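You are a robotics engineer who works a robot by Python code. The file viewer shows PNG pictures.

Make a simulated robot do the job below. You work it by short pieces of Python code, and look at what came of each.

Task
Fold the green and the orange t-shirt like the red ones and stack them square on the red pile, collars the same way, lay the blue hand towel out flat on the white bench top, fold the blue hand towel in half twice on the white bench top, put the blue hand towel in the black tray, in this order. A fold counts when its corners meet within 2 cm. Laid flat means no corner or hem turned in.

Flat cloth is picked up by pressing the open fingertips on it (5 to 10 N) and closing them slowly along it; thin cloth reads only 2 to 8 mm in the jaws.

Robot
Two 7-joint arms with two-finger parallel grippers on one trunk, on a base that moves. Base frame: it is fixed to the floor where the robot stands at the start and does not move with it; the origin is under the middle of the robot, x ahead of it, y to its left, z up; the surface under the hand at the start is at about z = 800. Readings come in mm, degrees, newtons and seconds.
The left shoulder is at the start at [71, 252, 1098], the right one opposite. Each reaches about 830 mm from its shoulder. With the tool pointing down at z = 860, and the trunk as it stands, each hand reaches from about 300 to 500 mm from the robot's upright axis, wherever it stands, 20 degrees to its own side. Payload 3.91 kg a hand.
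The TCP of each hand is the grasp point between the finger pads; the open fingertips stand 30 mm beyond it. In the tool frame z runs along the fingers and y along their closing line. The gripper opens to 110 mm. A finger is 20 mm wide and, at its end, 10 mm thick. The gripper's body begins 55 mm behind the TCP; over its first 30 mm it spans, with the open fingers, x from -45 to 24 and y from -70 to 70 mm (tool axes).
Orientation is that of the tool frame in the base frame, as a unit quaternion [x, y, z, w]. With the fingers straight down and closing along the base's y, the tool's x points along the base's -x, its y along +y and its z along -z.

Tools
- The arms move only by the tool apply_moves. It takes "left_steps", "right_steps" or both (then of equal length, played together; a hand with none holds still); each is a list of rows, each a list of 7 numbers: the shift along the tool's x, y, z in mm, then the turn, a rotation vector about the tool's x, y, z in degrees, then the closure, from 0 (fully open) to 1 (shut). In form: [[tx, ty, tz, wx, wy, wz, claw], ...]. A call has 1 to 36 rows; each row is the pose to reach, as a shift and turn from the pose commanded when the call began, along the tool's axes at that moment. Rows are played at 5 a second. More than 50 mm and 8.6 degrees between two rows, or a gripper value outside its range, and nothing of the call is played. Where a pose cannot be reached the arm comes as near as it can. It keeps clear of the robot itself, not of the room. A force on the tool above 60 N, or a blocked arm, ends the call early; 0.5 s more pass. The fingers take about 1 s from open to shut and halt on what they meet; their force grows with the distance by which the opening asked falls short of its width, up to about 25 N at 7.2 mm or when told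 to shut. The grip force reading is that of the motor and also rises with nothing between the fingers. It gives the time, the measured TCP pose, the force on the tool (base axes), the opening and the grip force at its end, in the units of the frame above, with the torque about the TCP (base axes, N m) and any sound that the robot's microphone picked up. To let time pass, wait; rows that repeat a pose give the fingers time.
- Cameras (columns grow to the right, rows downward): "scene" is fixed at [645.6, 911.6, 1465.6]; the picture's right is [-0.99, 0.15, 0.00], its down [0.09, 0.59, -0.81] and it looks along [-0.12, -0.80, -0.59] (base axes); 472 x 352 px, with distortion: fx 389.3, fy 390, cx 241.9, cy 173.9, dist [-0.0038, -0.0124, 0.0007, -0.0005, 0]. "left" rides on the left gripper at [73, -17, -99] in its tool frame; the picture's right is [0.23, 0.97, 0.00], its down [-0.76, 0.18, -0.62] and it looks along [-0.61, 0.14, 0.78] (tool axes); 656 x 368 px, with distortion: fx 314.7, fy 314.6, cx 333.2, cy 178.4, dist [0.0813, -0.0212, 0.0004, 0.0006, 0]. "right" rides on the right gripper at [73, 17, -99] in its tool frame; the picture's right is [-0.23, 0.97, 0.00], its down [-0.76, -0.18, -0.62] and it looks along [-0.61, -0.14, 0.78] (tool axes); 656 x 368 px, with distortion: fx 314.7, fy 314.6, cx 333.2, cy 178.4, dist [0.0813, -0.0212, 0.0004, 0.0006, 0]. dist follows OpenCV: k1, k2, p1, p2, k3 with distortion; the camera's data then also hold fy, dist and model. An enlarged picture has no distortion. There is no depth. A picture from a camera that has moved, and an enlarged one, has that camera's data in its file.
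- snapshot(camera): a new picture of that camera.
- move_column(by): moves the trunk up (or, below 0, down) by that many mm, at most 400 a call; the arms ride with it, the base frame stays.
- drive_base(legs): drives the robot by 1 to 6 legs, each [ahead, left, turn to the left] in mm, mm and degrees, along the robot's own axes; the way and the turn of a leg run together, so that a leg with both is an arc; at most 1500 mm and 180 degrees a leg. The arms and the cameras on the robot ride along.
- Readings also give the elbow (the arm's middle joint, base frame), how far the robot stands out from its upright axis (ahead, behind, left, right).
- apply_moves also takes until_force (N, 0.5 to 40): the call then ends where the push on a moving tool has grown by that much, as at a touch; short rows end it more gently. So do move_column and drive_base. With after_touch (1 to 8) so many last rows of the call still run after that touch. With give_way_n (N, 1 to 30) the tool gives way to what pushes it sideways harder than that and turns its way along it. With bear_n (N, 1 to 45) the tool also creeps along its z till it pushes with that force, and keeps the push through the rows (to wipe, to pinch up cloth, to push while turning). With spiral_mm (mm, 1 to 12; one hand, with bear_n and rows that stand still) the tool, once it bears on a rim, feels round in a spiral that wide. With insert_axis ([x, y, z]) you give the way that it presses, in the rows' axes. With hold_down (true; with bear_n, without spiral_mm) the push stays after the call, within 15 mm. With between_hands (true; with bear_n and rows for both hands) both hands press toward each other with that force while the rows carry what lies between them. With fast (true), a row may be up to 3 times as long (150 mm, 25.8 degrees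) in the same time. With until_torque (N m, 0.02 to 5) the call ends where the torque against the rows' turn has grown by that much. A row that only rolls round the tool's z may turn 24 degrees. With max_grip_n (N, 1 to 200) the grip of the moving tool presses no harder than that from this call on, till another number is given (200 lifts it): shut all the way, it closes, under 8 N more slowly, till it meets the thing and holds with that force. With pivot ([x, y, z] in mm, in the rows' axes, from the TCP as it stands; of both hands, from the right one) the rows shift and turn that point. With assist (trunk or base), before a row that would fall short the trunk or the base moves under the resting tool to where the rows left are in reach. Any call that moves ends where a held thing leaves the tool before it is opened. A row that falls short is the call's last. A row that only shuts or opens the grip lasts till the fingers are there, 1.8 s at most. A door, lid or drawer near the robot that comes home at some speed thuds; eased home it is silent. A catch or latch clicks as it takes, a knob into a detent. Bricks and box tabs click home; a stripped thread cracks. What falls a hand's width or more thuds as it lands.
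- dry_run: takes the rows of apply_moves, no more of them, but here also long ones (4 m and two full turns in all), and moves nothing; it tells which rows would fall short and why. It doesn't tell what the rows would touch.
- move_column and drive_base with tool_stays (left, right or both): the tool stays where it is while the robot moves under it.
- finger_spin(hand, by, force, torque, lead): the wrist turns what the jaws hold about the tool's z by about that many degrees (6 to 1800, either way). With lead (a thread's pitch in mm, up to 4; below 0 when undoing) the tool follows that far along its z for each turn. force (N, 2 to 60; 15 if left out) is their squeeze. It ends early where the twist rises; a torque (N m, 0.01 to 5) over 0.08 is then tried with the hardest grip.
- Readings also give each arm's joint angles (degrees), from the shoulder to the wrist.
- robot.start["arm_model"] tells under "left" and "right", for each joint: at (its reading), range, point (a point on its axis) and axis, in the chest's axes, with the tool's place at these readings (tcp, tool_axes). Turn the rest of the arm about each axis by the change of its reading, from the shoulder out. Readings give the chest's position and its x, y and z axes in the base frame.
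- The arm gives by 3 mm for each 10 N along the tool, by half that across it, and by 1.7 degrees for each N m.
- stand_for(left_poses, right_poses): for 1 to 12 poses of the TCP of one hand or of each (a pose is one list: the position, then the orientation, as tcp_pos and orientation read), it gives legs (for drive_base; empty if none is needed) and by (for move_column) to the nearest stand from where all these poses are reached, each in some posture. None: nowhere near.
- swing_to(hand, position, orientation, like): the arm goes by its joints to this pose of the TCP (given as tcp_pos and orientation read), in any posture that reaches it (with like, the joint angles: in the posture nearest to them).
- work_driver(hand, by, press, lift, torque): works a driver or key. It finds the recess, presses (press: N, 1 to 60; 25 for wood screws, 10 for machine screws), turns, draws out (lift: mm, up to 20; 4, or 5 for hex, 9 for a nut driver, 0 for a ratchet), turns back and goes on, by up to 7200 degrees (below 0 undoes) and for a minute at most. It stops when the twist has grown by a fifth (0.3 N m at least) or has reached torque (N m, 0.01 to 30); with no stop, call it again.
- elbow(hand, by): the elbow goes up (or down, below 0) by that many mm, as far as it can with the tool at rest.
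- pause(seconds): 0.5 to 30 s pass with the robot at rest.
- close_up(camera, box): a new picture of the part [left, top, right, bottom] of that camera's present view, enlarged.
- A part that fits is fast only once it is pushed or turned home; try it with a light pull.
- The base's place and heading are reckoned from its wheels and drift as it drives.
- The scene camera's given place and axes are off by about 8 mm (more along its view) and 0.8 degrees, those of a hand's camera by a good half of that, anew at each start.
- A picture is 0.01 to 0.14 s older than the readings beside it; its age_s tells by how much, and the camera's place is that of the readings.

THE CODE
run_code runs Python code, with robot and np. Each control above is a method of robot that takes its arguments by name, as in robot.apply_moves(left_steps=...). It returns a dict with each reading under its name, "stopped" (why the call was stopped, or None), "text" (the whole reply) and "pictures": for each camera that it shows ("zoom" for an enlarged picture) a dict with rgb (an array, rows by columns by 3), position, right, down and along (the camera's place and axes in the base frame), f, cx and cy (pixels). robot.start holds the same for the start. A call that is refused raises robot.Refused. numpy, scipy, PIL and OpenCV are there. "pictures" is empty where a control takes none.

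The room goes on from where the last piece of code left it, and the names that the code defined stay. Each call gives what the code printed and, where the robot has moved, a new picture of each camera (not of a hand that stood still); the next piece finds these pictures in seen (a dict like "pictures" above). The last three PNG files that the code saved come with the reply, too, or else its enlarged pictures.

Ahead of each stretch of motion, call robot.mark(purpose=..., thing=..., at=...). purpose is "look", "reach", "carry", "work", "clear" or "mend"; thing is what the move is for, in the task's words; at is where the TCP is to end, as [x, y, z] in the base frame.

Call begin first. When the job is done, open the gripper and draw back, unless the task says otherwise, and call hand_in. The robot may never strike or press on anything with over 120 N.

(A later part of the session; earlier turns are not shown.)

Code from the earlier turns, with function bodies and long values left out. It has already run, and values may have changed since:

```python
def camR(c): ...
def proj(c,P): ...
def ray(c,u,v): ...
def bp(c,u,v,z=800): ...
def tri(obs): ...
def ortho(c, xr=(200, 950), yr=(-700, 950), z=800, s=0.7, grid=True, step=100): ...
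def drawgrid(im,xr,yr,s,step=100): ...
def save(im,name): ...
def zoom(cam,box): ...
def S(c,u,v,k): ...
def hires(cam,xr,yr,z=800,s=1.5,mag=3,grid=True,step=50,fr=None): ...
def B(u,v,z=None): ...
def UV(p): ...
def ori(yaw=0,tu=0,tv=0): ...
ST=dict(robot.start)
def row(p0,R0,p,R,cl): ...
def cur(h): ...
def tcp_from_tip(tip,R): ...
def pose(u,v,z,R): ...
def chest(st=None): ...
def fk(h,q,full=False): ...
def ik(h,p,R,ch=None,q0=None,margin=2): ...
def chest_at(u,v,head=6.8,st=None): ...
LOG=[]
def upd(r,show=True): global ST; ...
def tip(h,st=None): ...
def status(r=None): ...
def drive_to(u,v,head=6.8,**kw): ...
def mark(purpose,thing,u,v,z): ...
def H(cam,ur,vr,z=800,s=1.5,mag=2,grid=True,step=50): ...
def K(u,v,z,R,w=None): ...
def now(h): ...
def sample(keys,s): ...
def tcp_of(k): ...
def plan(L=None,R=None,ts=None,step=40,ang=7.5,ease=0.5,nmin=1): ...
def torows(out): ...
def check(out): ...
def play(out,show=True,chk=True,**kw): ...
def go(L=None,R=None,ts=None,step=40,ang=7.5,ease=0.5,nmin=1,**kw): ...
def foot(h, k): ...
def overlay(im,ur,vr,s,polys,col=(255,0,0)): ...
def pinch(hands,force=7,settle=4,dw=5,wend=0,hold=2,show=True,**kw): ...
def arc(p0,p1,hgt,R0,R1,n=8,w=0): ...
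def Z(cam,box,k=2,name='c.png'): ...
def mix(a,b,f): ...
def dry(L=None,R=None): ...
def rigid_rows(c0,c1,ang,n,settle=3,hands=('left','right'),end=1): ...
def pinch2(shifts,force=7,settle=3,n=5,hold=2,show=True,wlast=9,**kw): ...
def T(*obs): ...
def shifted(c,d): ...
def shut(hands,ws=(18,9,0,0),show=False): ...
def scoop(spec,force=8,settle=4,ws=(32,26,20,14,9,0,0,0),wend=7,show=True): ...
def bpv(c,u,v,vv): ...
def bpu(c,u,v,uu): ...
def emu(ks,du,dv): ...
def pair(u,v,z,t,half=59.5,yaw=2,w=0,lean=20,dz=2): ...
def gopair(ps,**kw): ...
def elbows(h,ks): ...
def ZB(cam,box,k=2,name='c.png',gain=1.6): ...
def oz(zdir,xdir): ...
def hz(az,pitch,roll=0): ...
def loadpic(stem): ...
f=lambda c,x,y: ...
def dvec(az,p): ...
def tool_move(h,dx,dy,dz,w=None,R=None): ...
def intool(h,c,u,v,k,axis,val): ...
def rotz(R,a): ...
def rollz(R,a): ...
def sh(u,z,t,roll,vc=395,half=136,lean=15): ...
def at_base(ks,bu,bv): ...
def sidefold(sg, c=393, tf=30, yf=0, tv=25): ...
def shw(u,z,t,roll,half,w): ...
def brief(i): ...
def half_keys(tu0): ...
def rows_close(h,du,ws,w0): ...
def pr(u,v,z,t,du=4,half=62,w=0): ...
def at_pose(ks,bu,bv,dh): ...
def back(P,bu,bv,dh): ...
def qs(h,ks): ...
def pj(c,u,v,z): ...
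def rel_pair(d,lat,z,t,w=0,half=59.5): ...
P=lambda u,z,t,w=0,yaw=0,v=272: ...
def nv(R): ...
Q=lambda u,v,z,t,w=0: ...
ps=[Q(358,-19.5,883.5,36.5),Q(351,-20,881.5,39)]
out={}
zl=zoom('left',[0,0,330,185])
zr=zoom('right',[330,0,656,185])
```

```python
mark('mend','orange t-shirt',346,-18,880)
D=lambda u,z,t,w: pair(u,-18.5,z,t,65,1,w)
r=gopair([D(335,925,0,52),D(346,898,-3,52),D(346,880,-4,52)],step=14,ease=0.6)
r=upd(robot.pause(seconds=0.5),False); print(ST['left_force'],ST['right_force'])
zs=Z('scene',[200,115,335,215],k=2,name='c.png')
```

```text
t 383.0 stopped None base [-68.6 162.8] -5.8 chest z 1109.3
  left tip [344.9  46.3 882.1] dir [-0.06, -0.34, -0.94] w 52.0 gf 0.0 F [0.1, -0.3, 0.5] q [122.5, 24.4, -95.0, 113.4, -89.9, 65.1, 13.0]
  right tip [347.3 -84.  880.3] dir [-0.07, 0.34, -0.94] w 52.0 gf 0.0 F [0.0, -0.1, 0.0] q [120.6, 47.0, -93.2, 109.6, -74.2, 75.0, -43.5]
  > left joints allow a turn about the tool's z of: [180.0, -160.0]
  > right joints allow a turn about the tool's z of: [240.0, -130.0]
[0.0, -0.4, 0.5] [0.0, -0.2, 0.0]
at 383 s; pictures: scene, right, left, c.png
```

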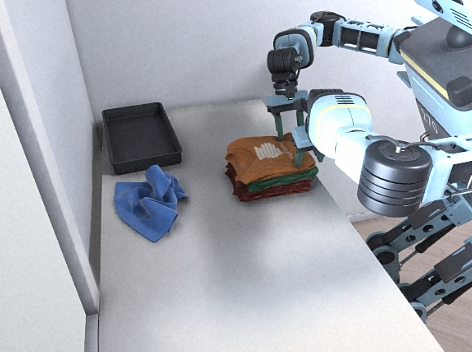

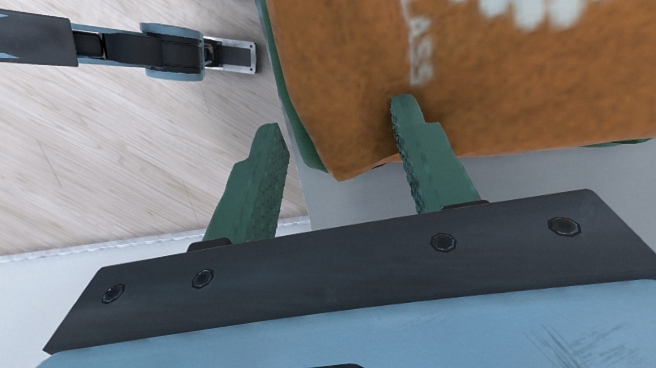

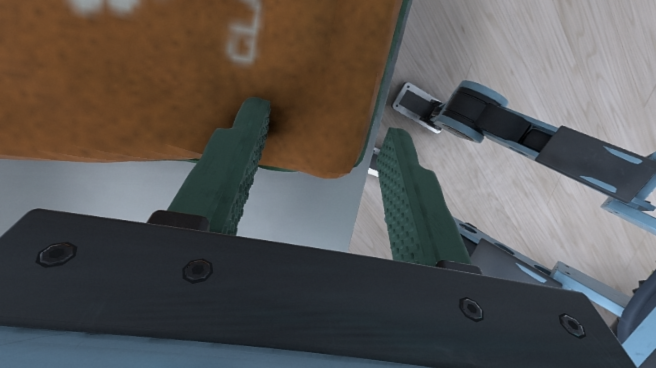

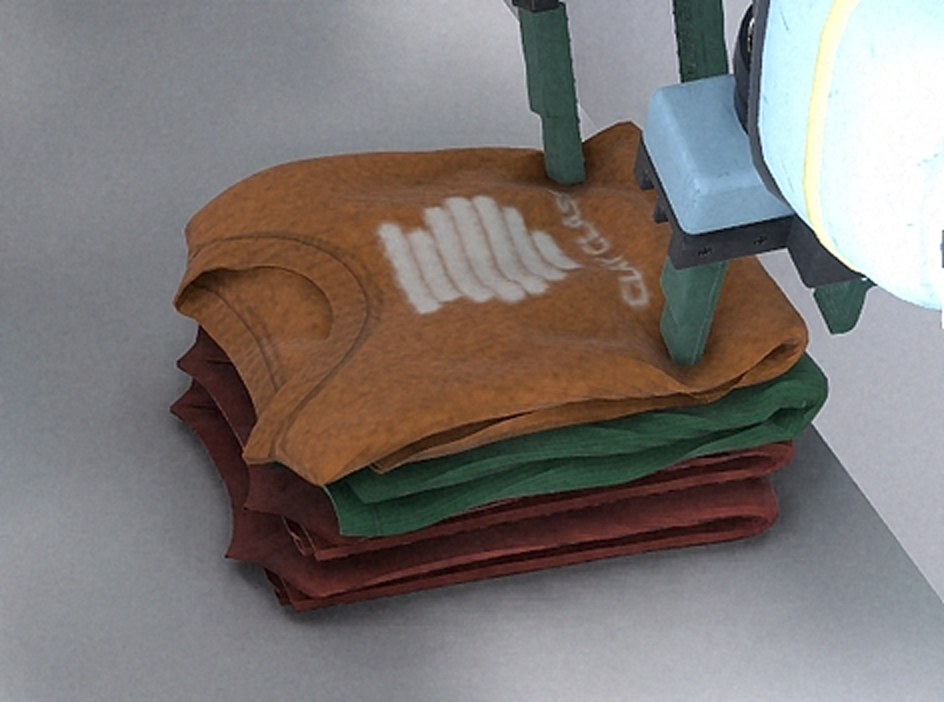

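```python
r=gopair([D(346.5,874,-12,52)],step=4,ang=3,ease=0.5,show=False)
r=upd(robot.apply_moves(left_steps=[[0,0,0,0,0,0,1-52/110]]*2,right_steps=[[0,0,0,0,0,0,1-52/110]]*2))
zs=Z('scene',[200,115,335,215],k=2,name='c.png')
```

```text
t 385.0 stopped None base [-68.6 162.8] -5.8 chest z 1109.3
  left tip [345.2  46.8 876.2] dir [-0.2, -0.34, -0.92] w 52.0 gf 0.0 F [0.1, 0.2, 1.9] q [119.1, 24.8, -92.8, 107.5, -80.8, 66.3, 3.9]
  right tip [347.3 -83.3 873.9] dir [-0.2, 0.34, -0.92] w 52.0 gf 0.1 F [0.0, 0.0, 0.9] q [119.3, 42.9, -93.4, 102.2, -68.4, 80.8, -46.9]
  > left joints allow a turn about the tool's z of: [170.0, -220.0]
  > right joints allow a turn about the tool's z of: [240.0, -130.0]
at 385 s; pictures: scene, right, left, c.png
```

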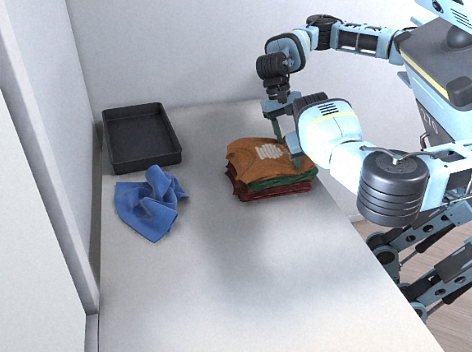

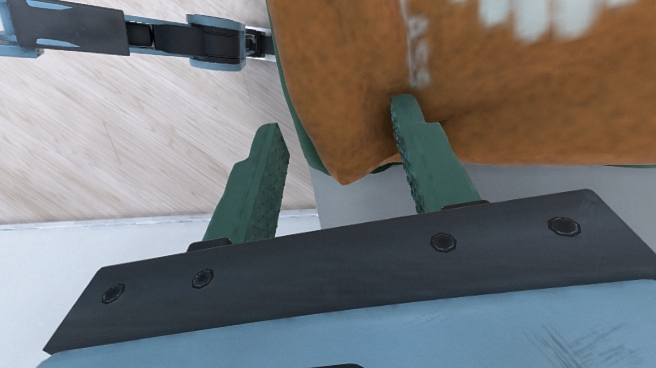

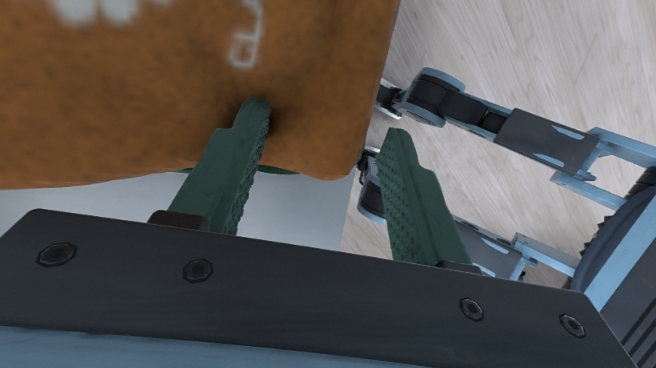

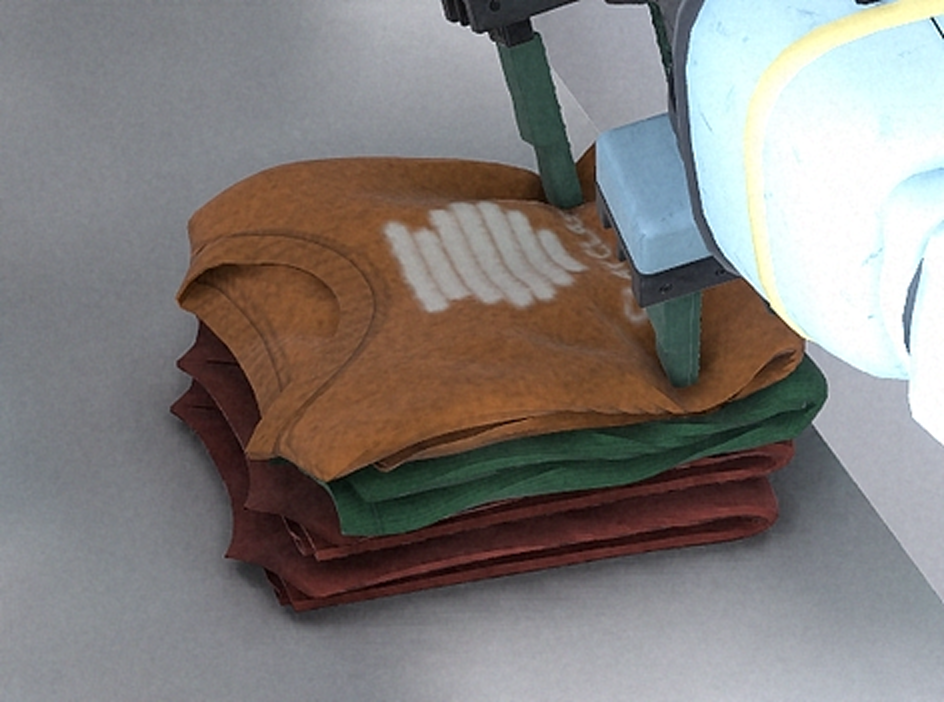

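```python
out={}
for h in ('left','right'):
    p,R,_=now(h); F0=p+nv(R)*26
    out[h]=[(F0+np.array([-d,0,d*0.06])-nv(R)*(52-d)/2,R,52-d) for d in (3.5,7,11,15,19,22,22)]
r=play(out)
z2=Z('scene',[218,150,288,203],k=2,name='a.png')
zs=Z('scene',[200,115,335,215],k=2,name='c.png')
```

```text
t 386.7 stopped None base [-68.6 162.8] -5.8 chest z 1109.3
  left tip [333.8  46.2 875.5] dir [-0.21, -0.34, -0.92] w 28.8 gf 0.2 F [0.8, -0.1, 1.1] q [119.1, 24.5, -93.0, 109.5, -81.8, 65.8, 6.3]
  right tip [336.5 -82.8 872.9] dir [-0.21, 0.34, -0.92] w 28.8 gf 0.5 F [0.8, -0.2, 0.6] q [119.1, 44.3, -93.3, 104.8, -68.7, 80.3, -45.7]
  > left joints allow a turn about the tool's z of: [170.0, -170.0]
  > right joints allow a turn about the tool's z of: [240.0, -130.0]
at 387 s; pictures: scene, right, left, a.png, c.png
```

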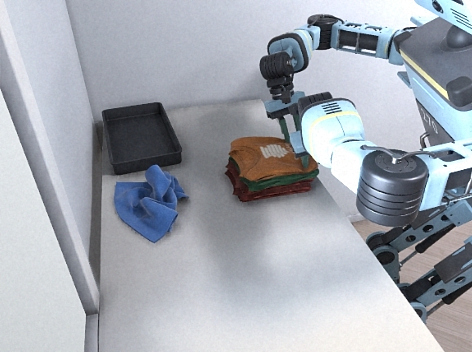

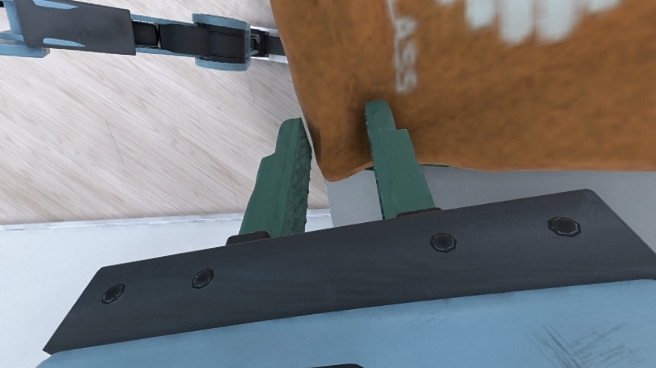

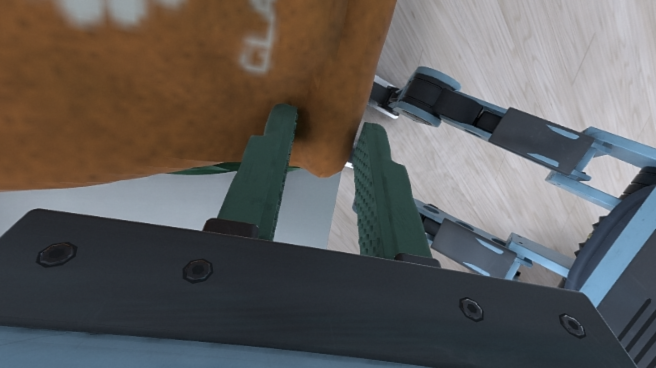

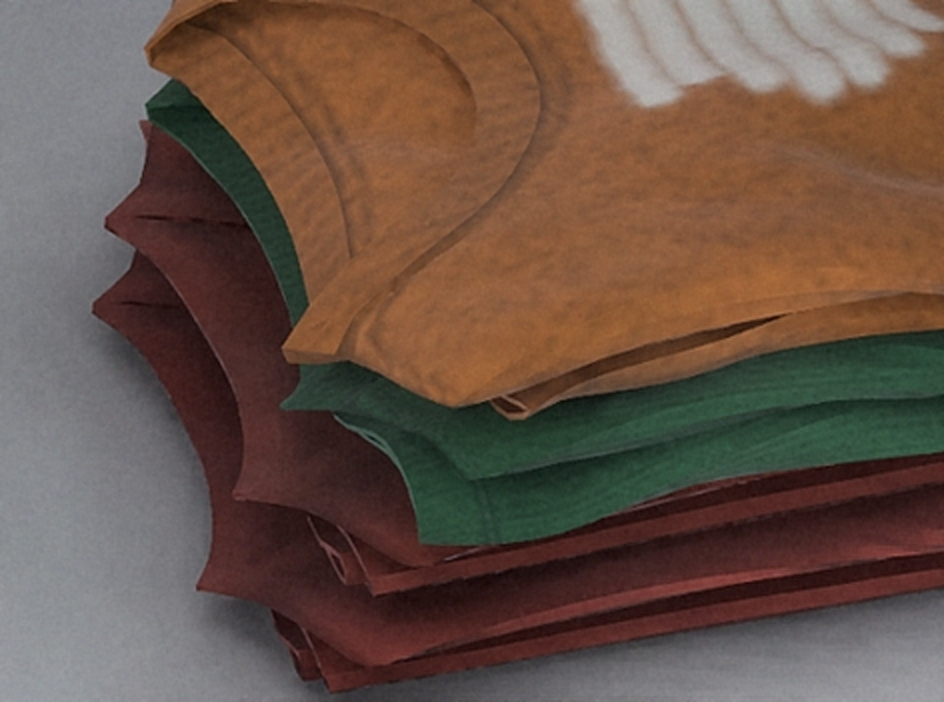

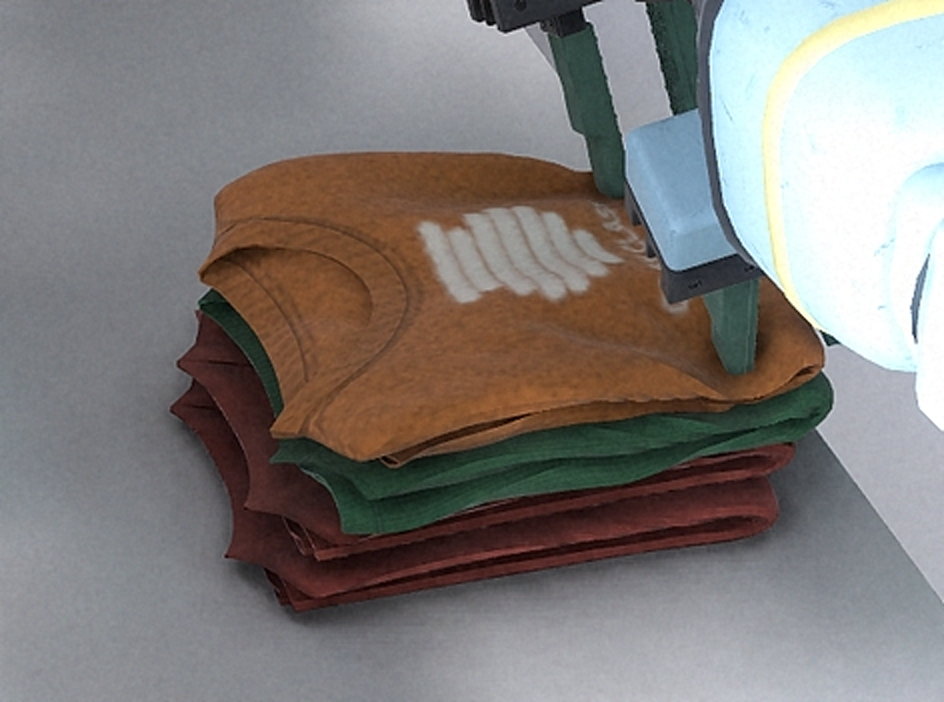

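```python
out={}
for h,yaw,tv in (('left',91,-20),('right',-89,20)):
    p,R,_=now(h); F0=p+nv(R)*14.5
    seq=[((-3.5,0,0),-12,26),((-7,0,0),-12,22.5),((-8.5,0,2),-11,22.5),((-10,0,9),-9,27),((-11.5,0,18),-6,32),((-13,0,30),-3,36),((-12,0,48),0,36),((-6,0,70),2,36)]
    out[h]=[(F0+np.array(d)-nv(ori(yaw,t,tv))*w/2,ori(yaw,t,tv),w) for d,t,w in seq]
r=play(out)
z2=Z('scene',[218,150,288,203],k=2,name='a.png')
zs=Z('scene',[200,115,335,215],k=2,name='c.png')
im=np.hstack([H('left',(280,580),(-20,120),z=880,s=2.5,mag=2,step=25),H('right',(280,580),(-160,-20),z=880,s=2.5,mag=2,step=25)]); save(im,'b.png')
```

```text
t 389.2 stopped None base [-68.7 162.8] -5.8 chest z 1109.2
  left tip [324.2  46.3 941.8] dir [0.03, -0.34, -0.94] w 36.0 gf 0.0 F [0.0, -0.2, 0.0] q [130.1, 23.2, -91.3, 119.0, -88.6, 69.5, 20.8]
  right tip [326.1 -82.1 939.7] dir [0.03, 0.35, -0.94] w 35.6 gf 0.0 F [-0.2, -0.1, -0.1] q [126.6, 52.0, -89.6, 118.6, -73.0, 75.5, -38.1]
  > left joints allow a turn about the tool's z of: [190.0, -150.0]
  > right joints allow a turn about the tool's z of: [230.0, -130.0]
at 389 s; pictures: scene, right, left, a.png, c.png, b.png
```

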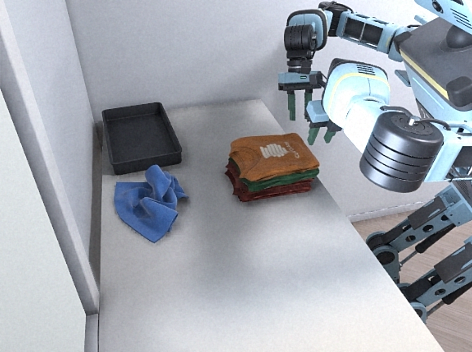

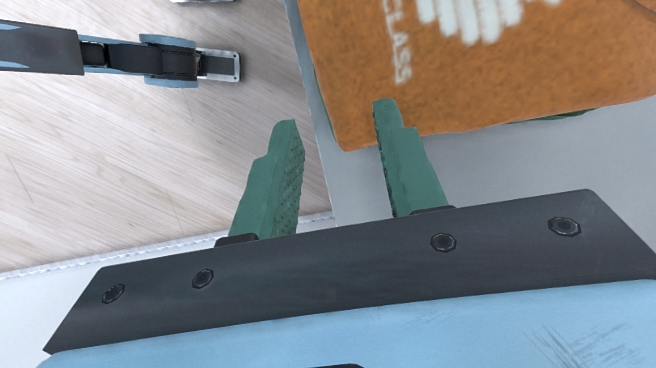

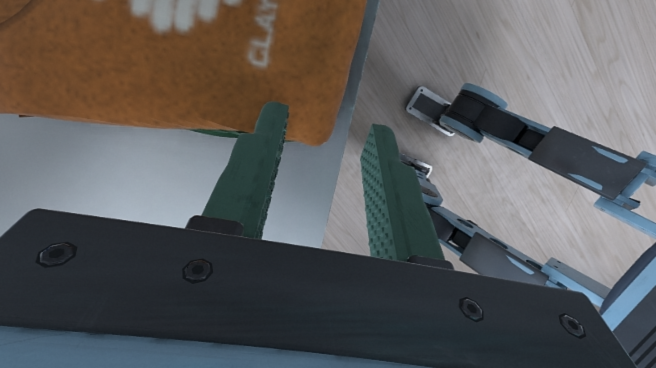

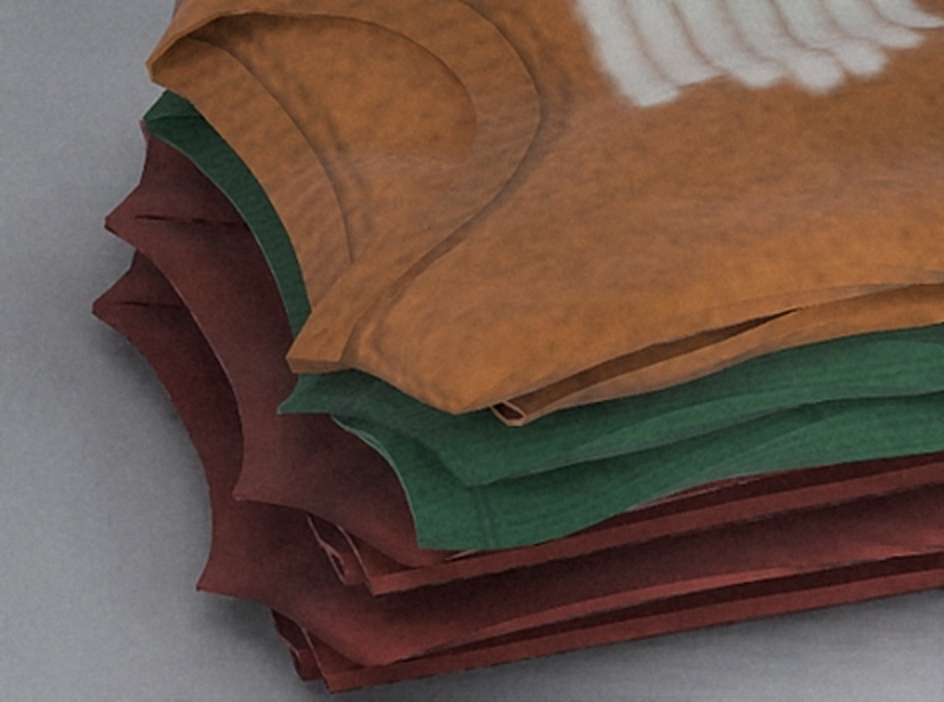

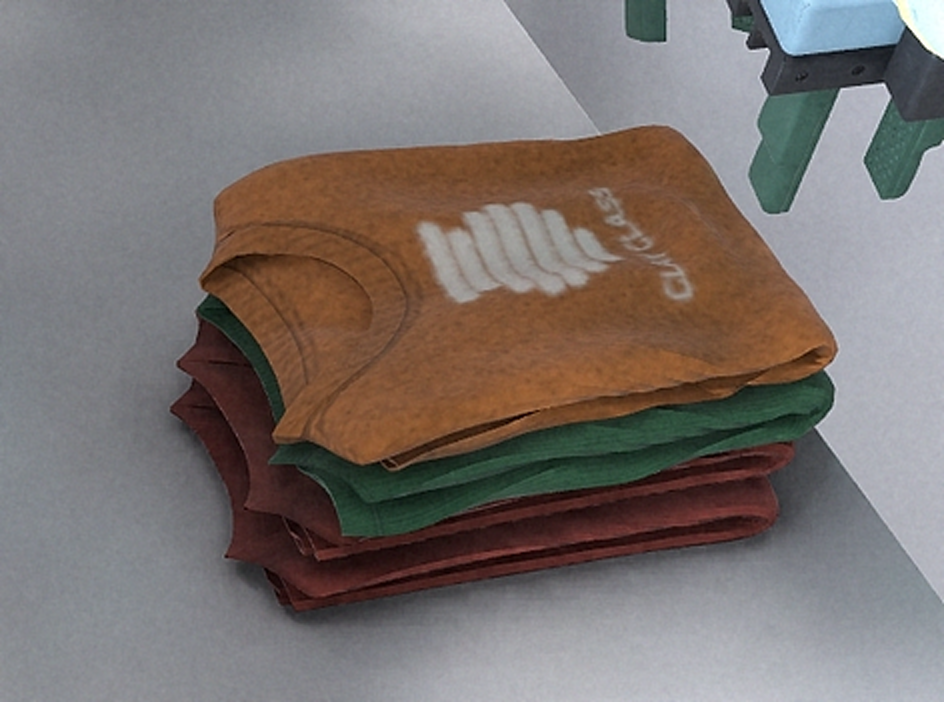

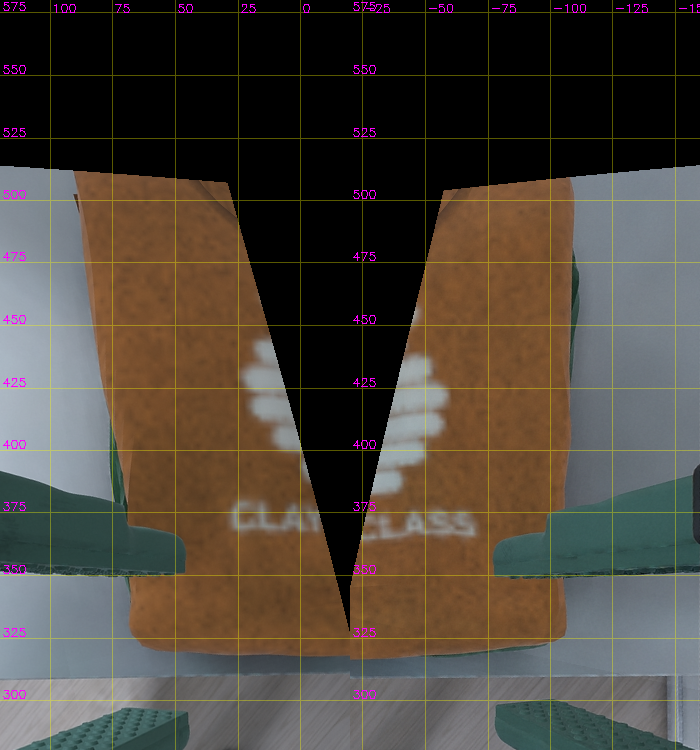

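```python
zt=Z('scene',[100,155,205,250],k=2.4,name='a.png')
save(H('scene',(620,920),(-160,220),z=803,s=2.8,mag=5,step=25),'b.png')
print([i for i,d in enumerate(LOG) if d.get('pictures')][-30:])
```

```text
[]
at 389 s; pictures: a.png, b.png
```

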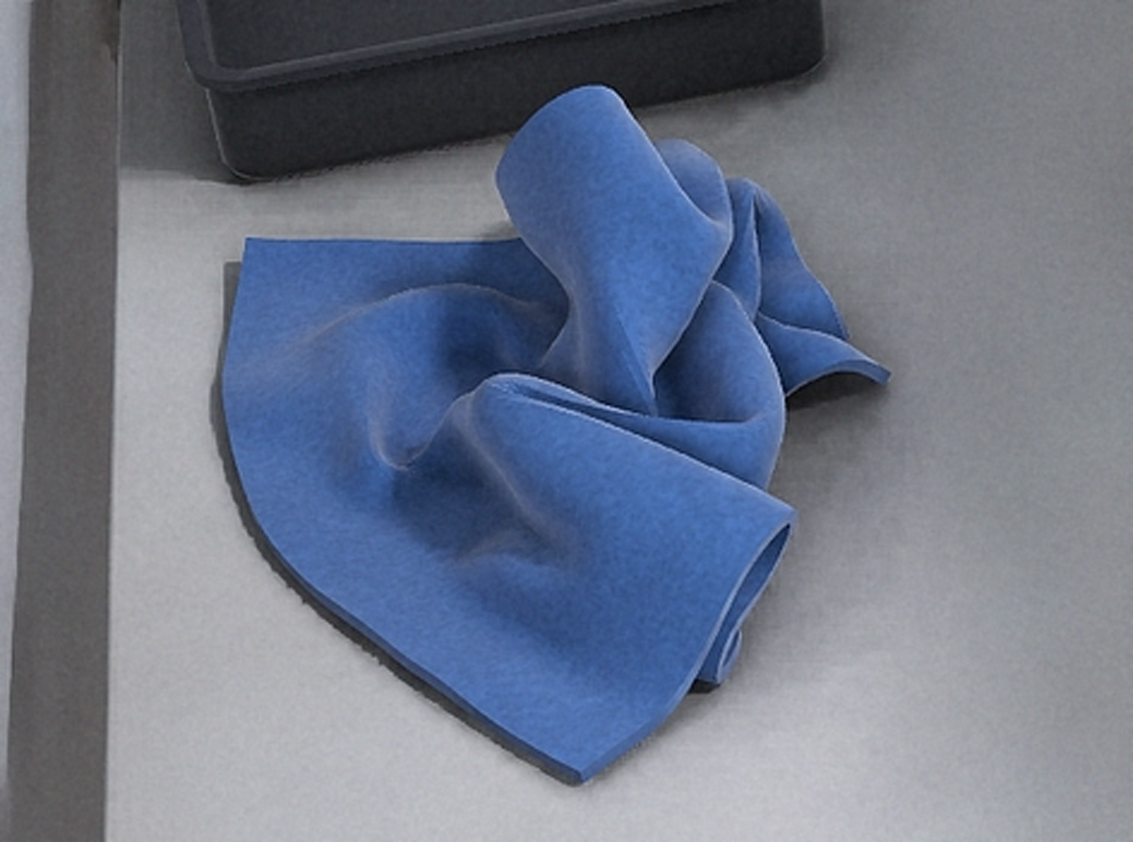

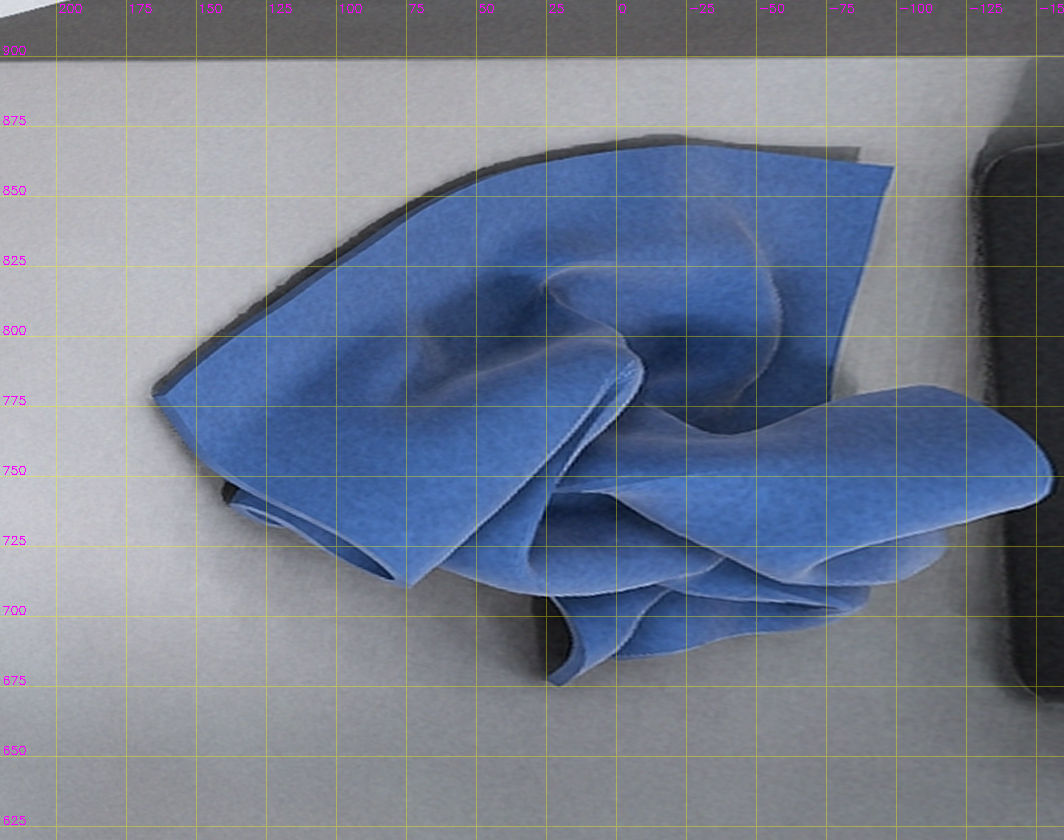

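```python
ztr=Z('scene',[95,95,195,185],k=2.2,name='a.png')
def az_ori(az,t,lean=0,flip=0):
    """closing axis square to azimuth az; fingertips point toward az by t; lean: toward the left of az"""
    return rotz(ori(flip,t,lean),az)
A=[K(745,125,900,az_ori(33,20),38),K(774,143,807,az_ori(33,20,-3),38),K(782,130,807,az_ori(33,20,-3),0)]
Bk=[K(800,-85,905,az_ori(-8,27),38),K(846,-84,807,az_ori(-10,27,3),38),K(848,-70,807,az_ori(-10,27,3),0)]
for bu,bv in ((50,40),(60,40),(60,70),(75,70)):
    L=at_pose(A,bu,bv,0); R=at_pose(Bk,bu,bv,0)
    print(bu,bv,qs('left',L)[:,3],qs('right',R)[:,3])
print(robot.start['stands out'] if 'stands out' in robot.start else list(robot.start.keys()))
save(robot.snapshot(camera='left')['pictures']['left']['rgb'],'b.png')
```

```text
50 40 [56. 46. 38.] [55. 11. 11.]
60 40 [60. 51. 45.] [60. 29. 22.]
60 70 [55. 46. 38.] [62. 35. 30.]
75 70 [61. 53. 47.] [68. 45. 42.]
[500.0, 300.0, 570.0, 420.0]
at 389 s; pictures: a.png, b.png
```

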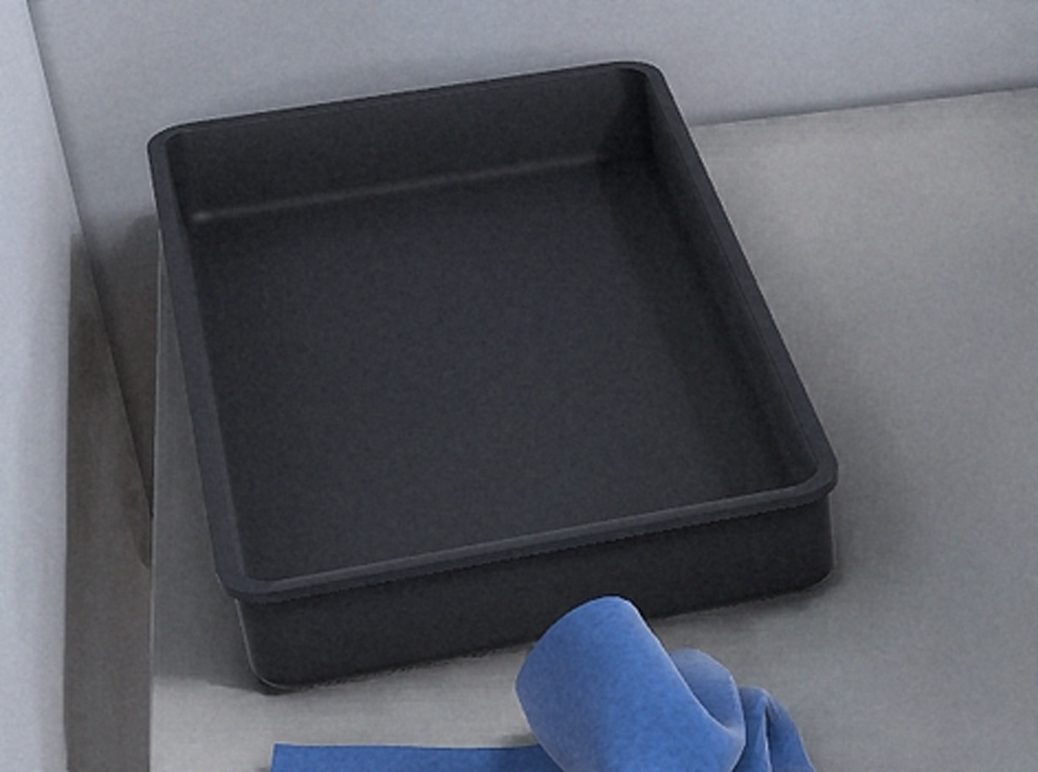

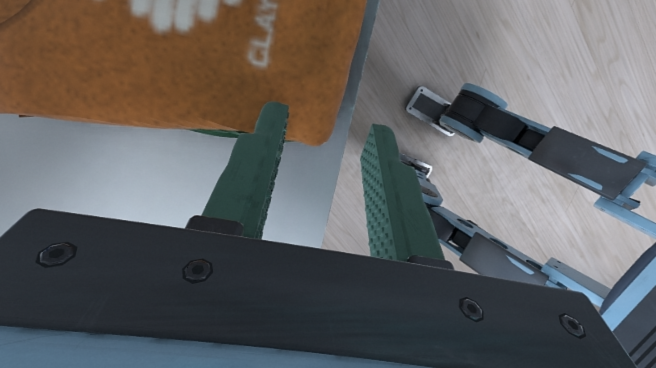

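```python
k=2.2
for px in ((290,687),(540,648),(815,585)): print('bottom',UV(bp(*S(ztr,*px,k),797)).round())
for px in ((270,592),(540,540),(805,488)): print('rim on v=-128..-140',[bpv(*S(ztr,*px,k),v).round() for v in (-122,-132)])
for n,px in (('near-left',(833,470)),('far-left',(222,580)),('far-right',(152,140)),('near-right',(655,68))): print(n,UV(bp(*S(ztr,*px,k),856)).round())
zb=Z('scene',[330,60,472,300],k=2.4,name='a.png')
print(UV(ST['chest position']),ST['chest axes'])
```

```text
bottom [ 856. -139.  797.]
bottom [ 773. -140.  797.]
bottom [ 677. -153.  797.]
rim on v=-128..-140 [array([ 854., -122.,  847.]), array([ 855., -132.,  840.])]
rim on v=-128..-140 [array([ 767., -122.,  852.]), array([ 767., -132.,  845.])]
rim on v=-128..-140 [array([ 679., -122.,  857.]), array([ 678., -132.,  851.])]
near-left [ 668. -132.  856.]
far-left [ 867. -119.  856.]
far-right [ 894. -443.  856.]
near-right [ 695. -456.  856.]
[ -13.6  148.3 1109.2] [[0.8629, -0.09, -0.4973], [0.1036, 0.9946, -0.0002], [0.4947, -0.0514, 0.8676]]
at 389 s; pictures: a.png
```

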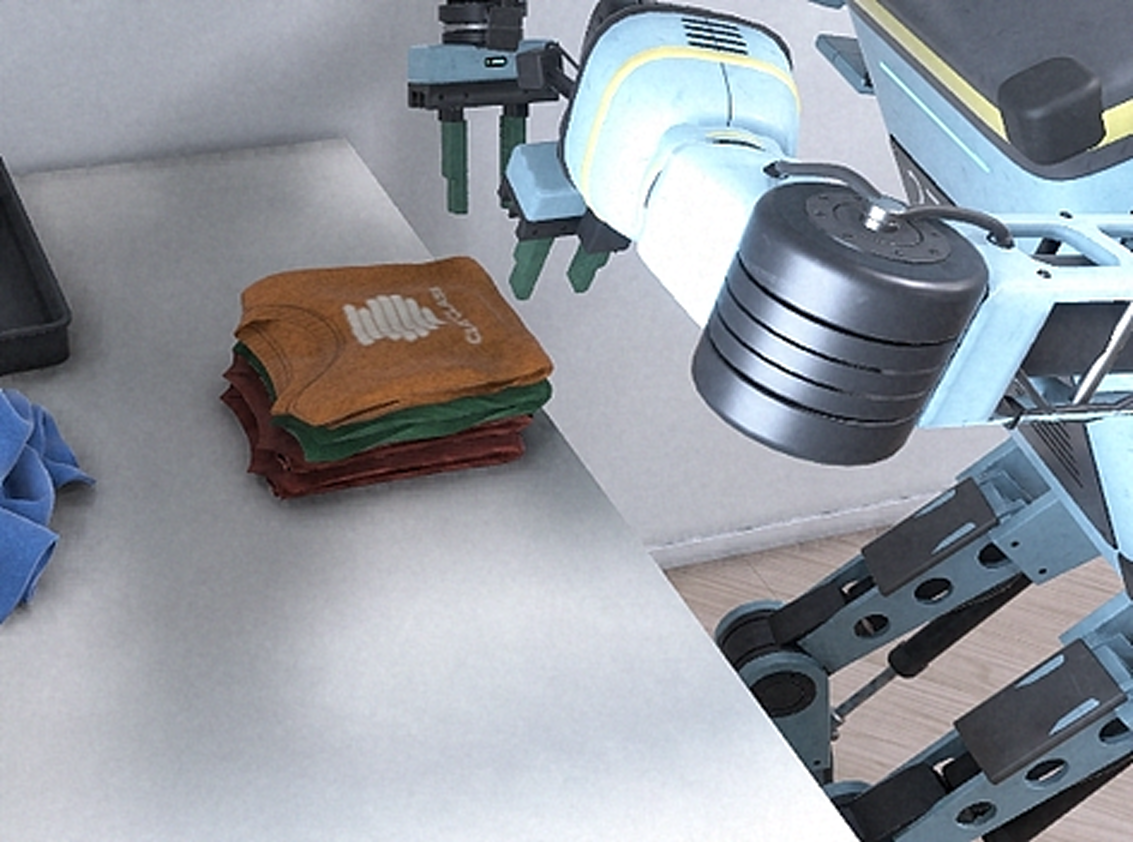

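```python
mark('reach','blue hand towel',790,-80,930)
BU,BV=80,55
Lh=K(735,122,960,az_ori(33,20),38); Rh=K(770,-82,985,az_ori(0,27),38)
Lc=at_pose([Lh],BU,BV,0)[0]; Rc=at_pose([Rh],BU,BV,0)[0]; print(Lc[0],Rc[0])
r=go(L=[K(380,60,985,ori(70,6,-15),38),Lc],R=[K(380,-90,990,ori(-70,8,15),38),Rc],ang=8.2,show=False)
if r:
    print(ST['stands out']); t0=ST['clock']
    r=drive_to(BU,BV,6.8); print(ST['stands out'],ST['clock']-t0)
save(H('right',(700,920),(-220,60),z=806,s=3,mag=2,step=25),'b.png')
save(H('left',(660,900),(0,260),z=808,s=3,mag=2,step=25),'a.png')
```

```text
[585.1  85.3 960. ] [ 574.8 -121.4  985. ]
[700.0, 300.0, 340.0, 430.0]
leg [159.9 -91.   12.6]
t 394.2 stopped None base [81.1 53.7] 6.7 chest z 1108.1
  left tip [733.8 120.3 959.6] dir [0.29, 0.18, -0.94] w 39.2 gf 0.0 F [0.3, 0.1, 0.0] q [133.4, 8.5, -100.5, 67.1, -94.4, 87.5, -88.9]
  right tip [768.9 -83.8 984.6] dir [0.46, -0.01, -0.89] w 38.4 gf 0.0 F [0.0, -0.1, 0.1] q [132.1, 24.3, -95.1, 77.9, -101.3, 76.5, -124.6]
[700.0, 300.0, 340.0, 430.0] 1.8000000000000114
at 394 s; pictures: scene, right, left, b.png, a.png
```

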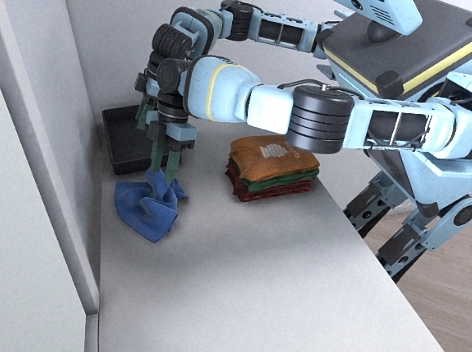

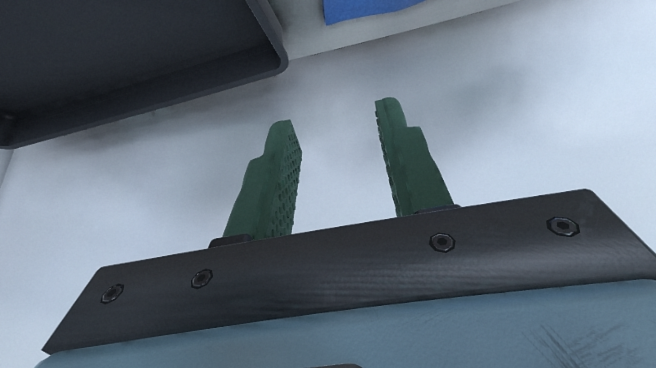

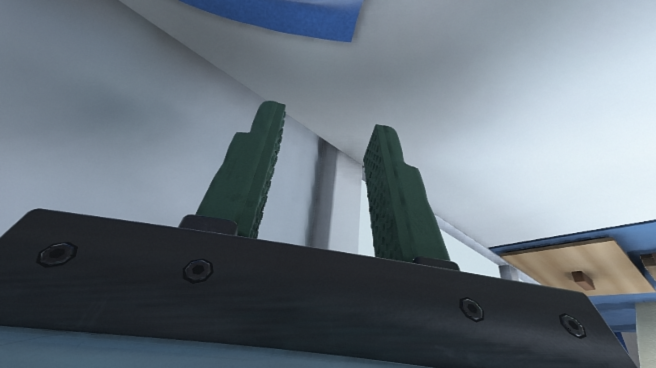

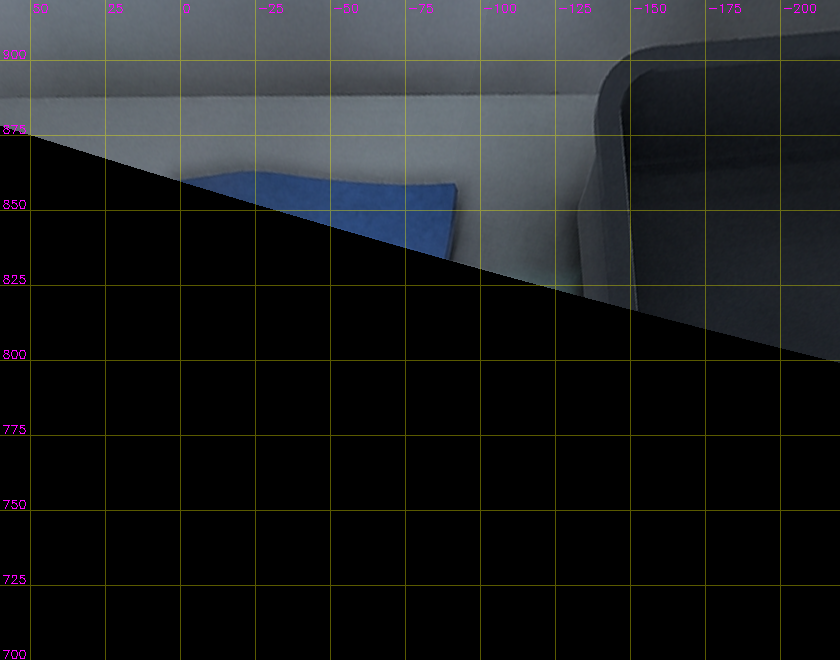

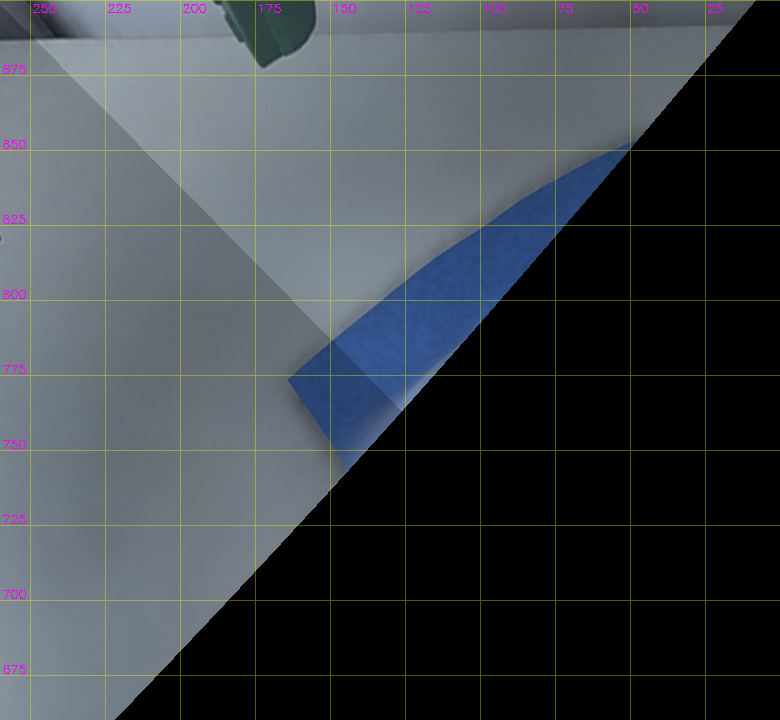

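```python
mark('reach','blue hand towel',846,-74,808)
RA=az_ori(33,20,-4); RBc=az_ori(0,27,4)
r=go(L=[K(762,136,860,RA,38),K(772,143,816,RA,38)],R=[K(828,-76,875,RBc,38),K(846,-74,814,RBc,38)],step=25,ease=0.7)
def showfoot(h,ur,vr,z,s=4):
    im=H(h,ur,vr,z=z,s=s,mag=2,step=25); p,R,_=now(h)
    return overlay(im,ur,vr,s,foot(h,(p,R,ST[h+'_gripper_width'])))
save(showfoot('left',(710,850),(70,220),809),'a.png')
save(showfoot('right',(770,910),(-150,0),806),'b.png')
zs=Z('scene',[95,120,215,250],k=2,name='c.png')
```

```text
t 396.8 stopped None base [81.4 53.4] 6.7 chest z 1108.2
  left tip [771.8 143.3 815.9] dir [0.32, 0.13, -0.94] w 39.2 gf 0.1 F [0.1, 0.2, 0.3] q [119.5, 9.1, -105.0, 60.0, -103.0, 71.4, -91.0]
  right tip [845.8 -74.3 814.2] dir [0.46, 0.06, -0.89] w 38.4 gf 0.1 F [-0.2, -0.2, 0.0] q [113.8, 11.9, -96.2, 47.4, -104.2, 56.7, -138.7]
  > left joints allow a turn about the tool's z of: [80.0, -270.0]
  > right joints allow a turn about the tool's z of: [320.0, -30.0]
at 397 s; pictures: scene, right, left, a.png, b.png, c.png
```

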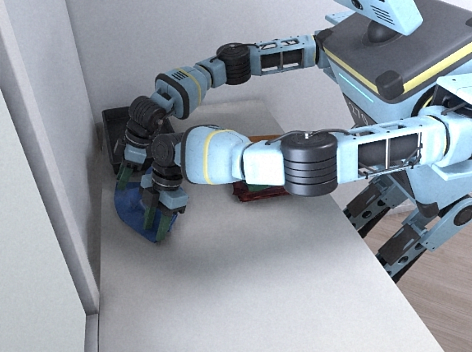

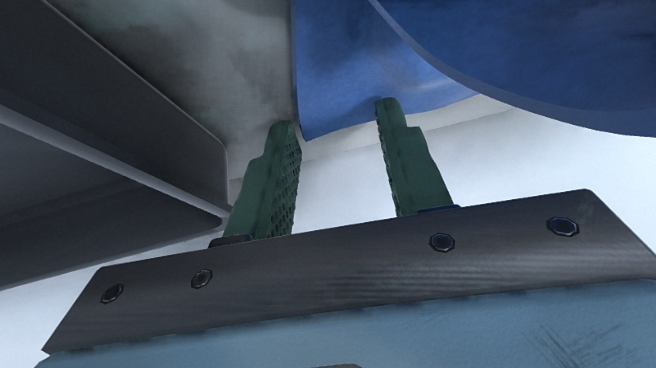

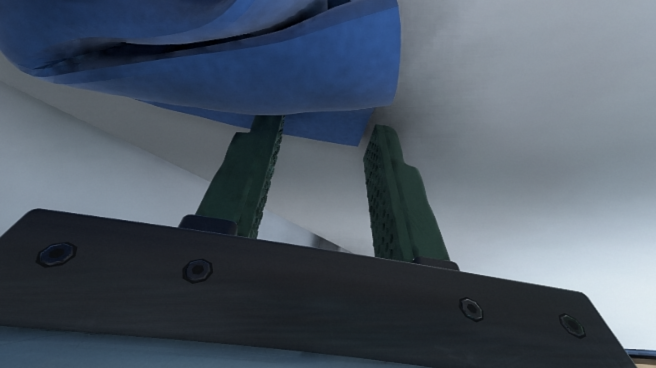

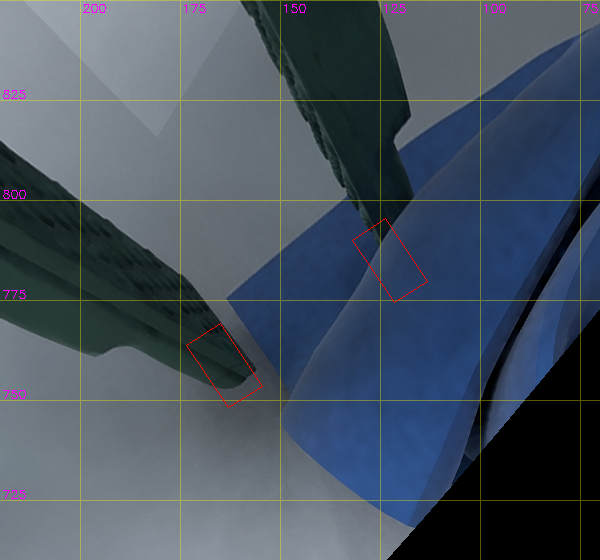

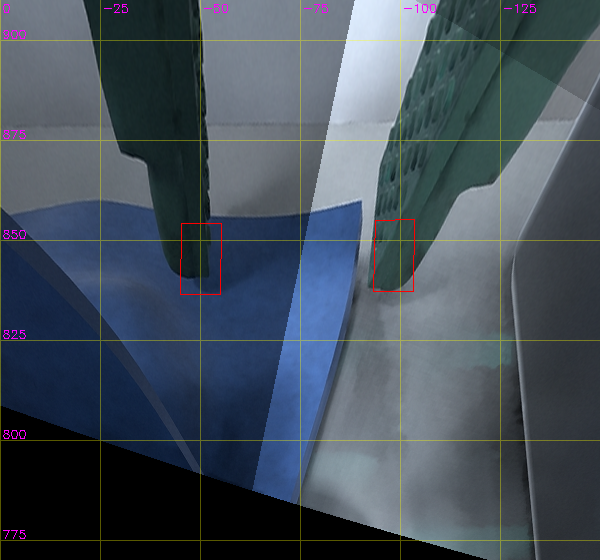

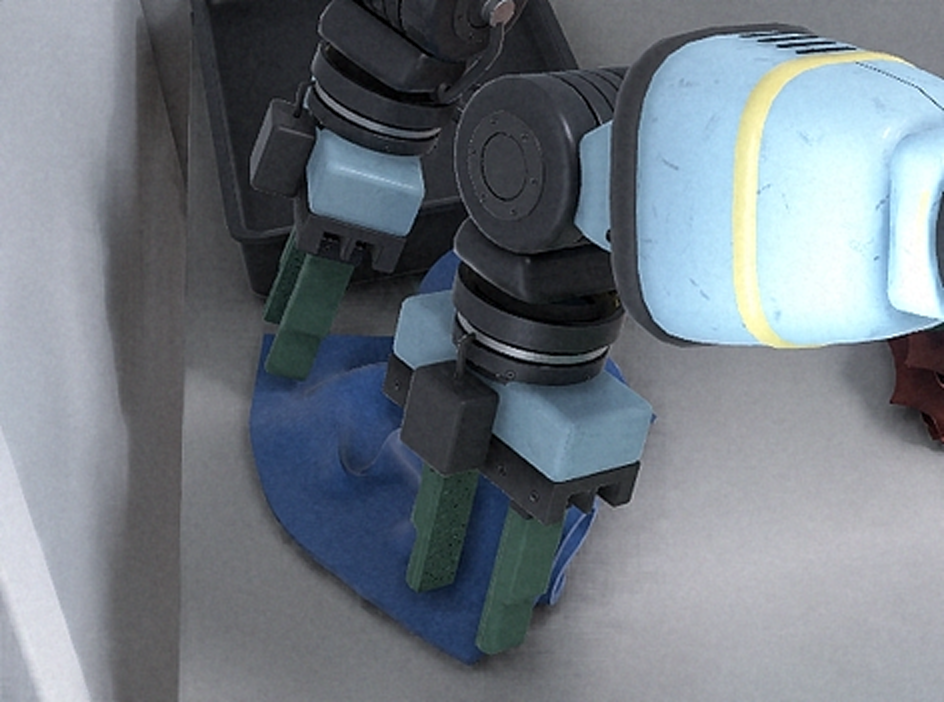

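```python
r=pinch2({'left':(8.2,-12.6),'right':(0,15)},force=7,settle=5,n=5,wlast=10)
zs=Z('scene',[95,150,195,250],k=2,name='c.png')
```

```text
t 399.6 stopped None base [81.4 53.4] 6.7 chest z 1108.7
  left tip [783.4 132.9 809.5] dir [0.33, 0.13, -0.93] w 6.0 gf 14.9 F [-0.8, 1.4, 7.7] q [118.0, 5.3, -104.8, 53.2, -102.9, 70.4, -93.6]
  right tip [851.6 -57.2 806.7] dir [0.46, 0.07, -0.89] w 4.0 gf 24.8 F [-2.2, -0.4, 8.4] q [112.5, 7.3, -95.6, 40.4, -103.3, 55.8, -141.2]
  > left joints allow a turn about the tool's z of: [70.0, -270.0]
  > right joints allow a turn about the tool's z of: [320.0, -30.0]
at 400 s; pictures: scene, right, left, c.png
```

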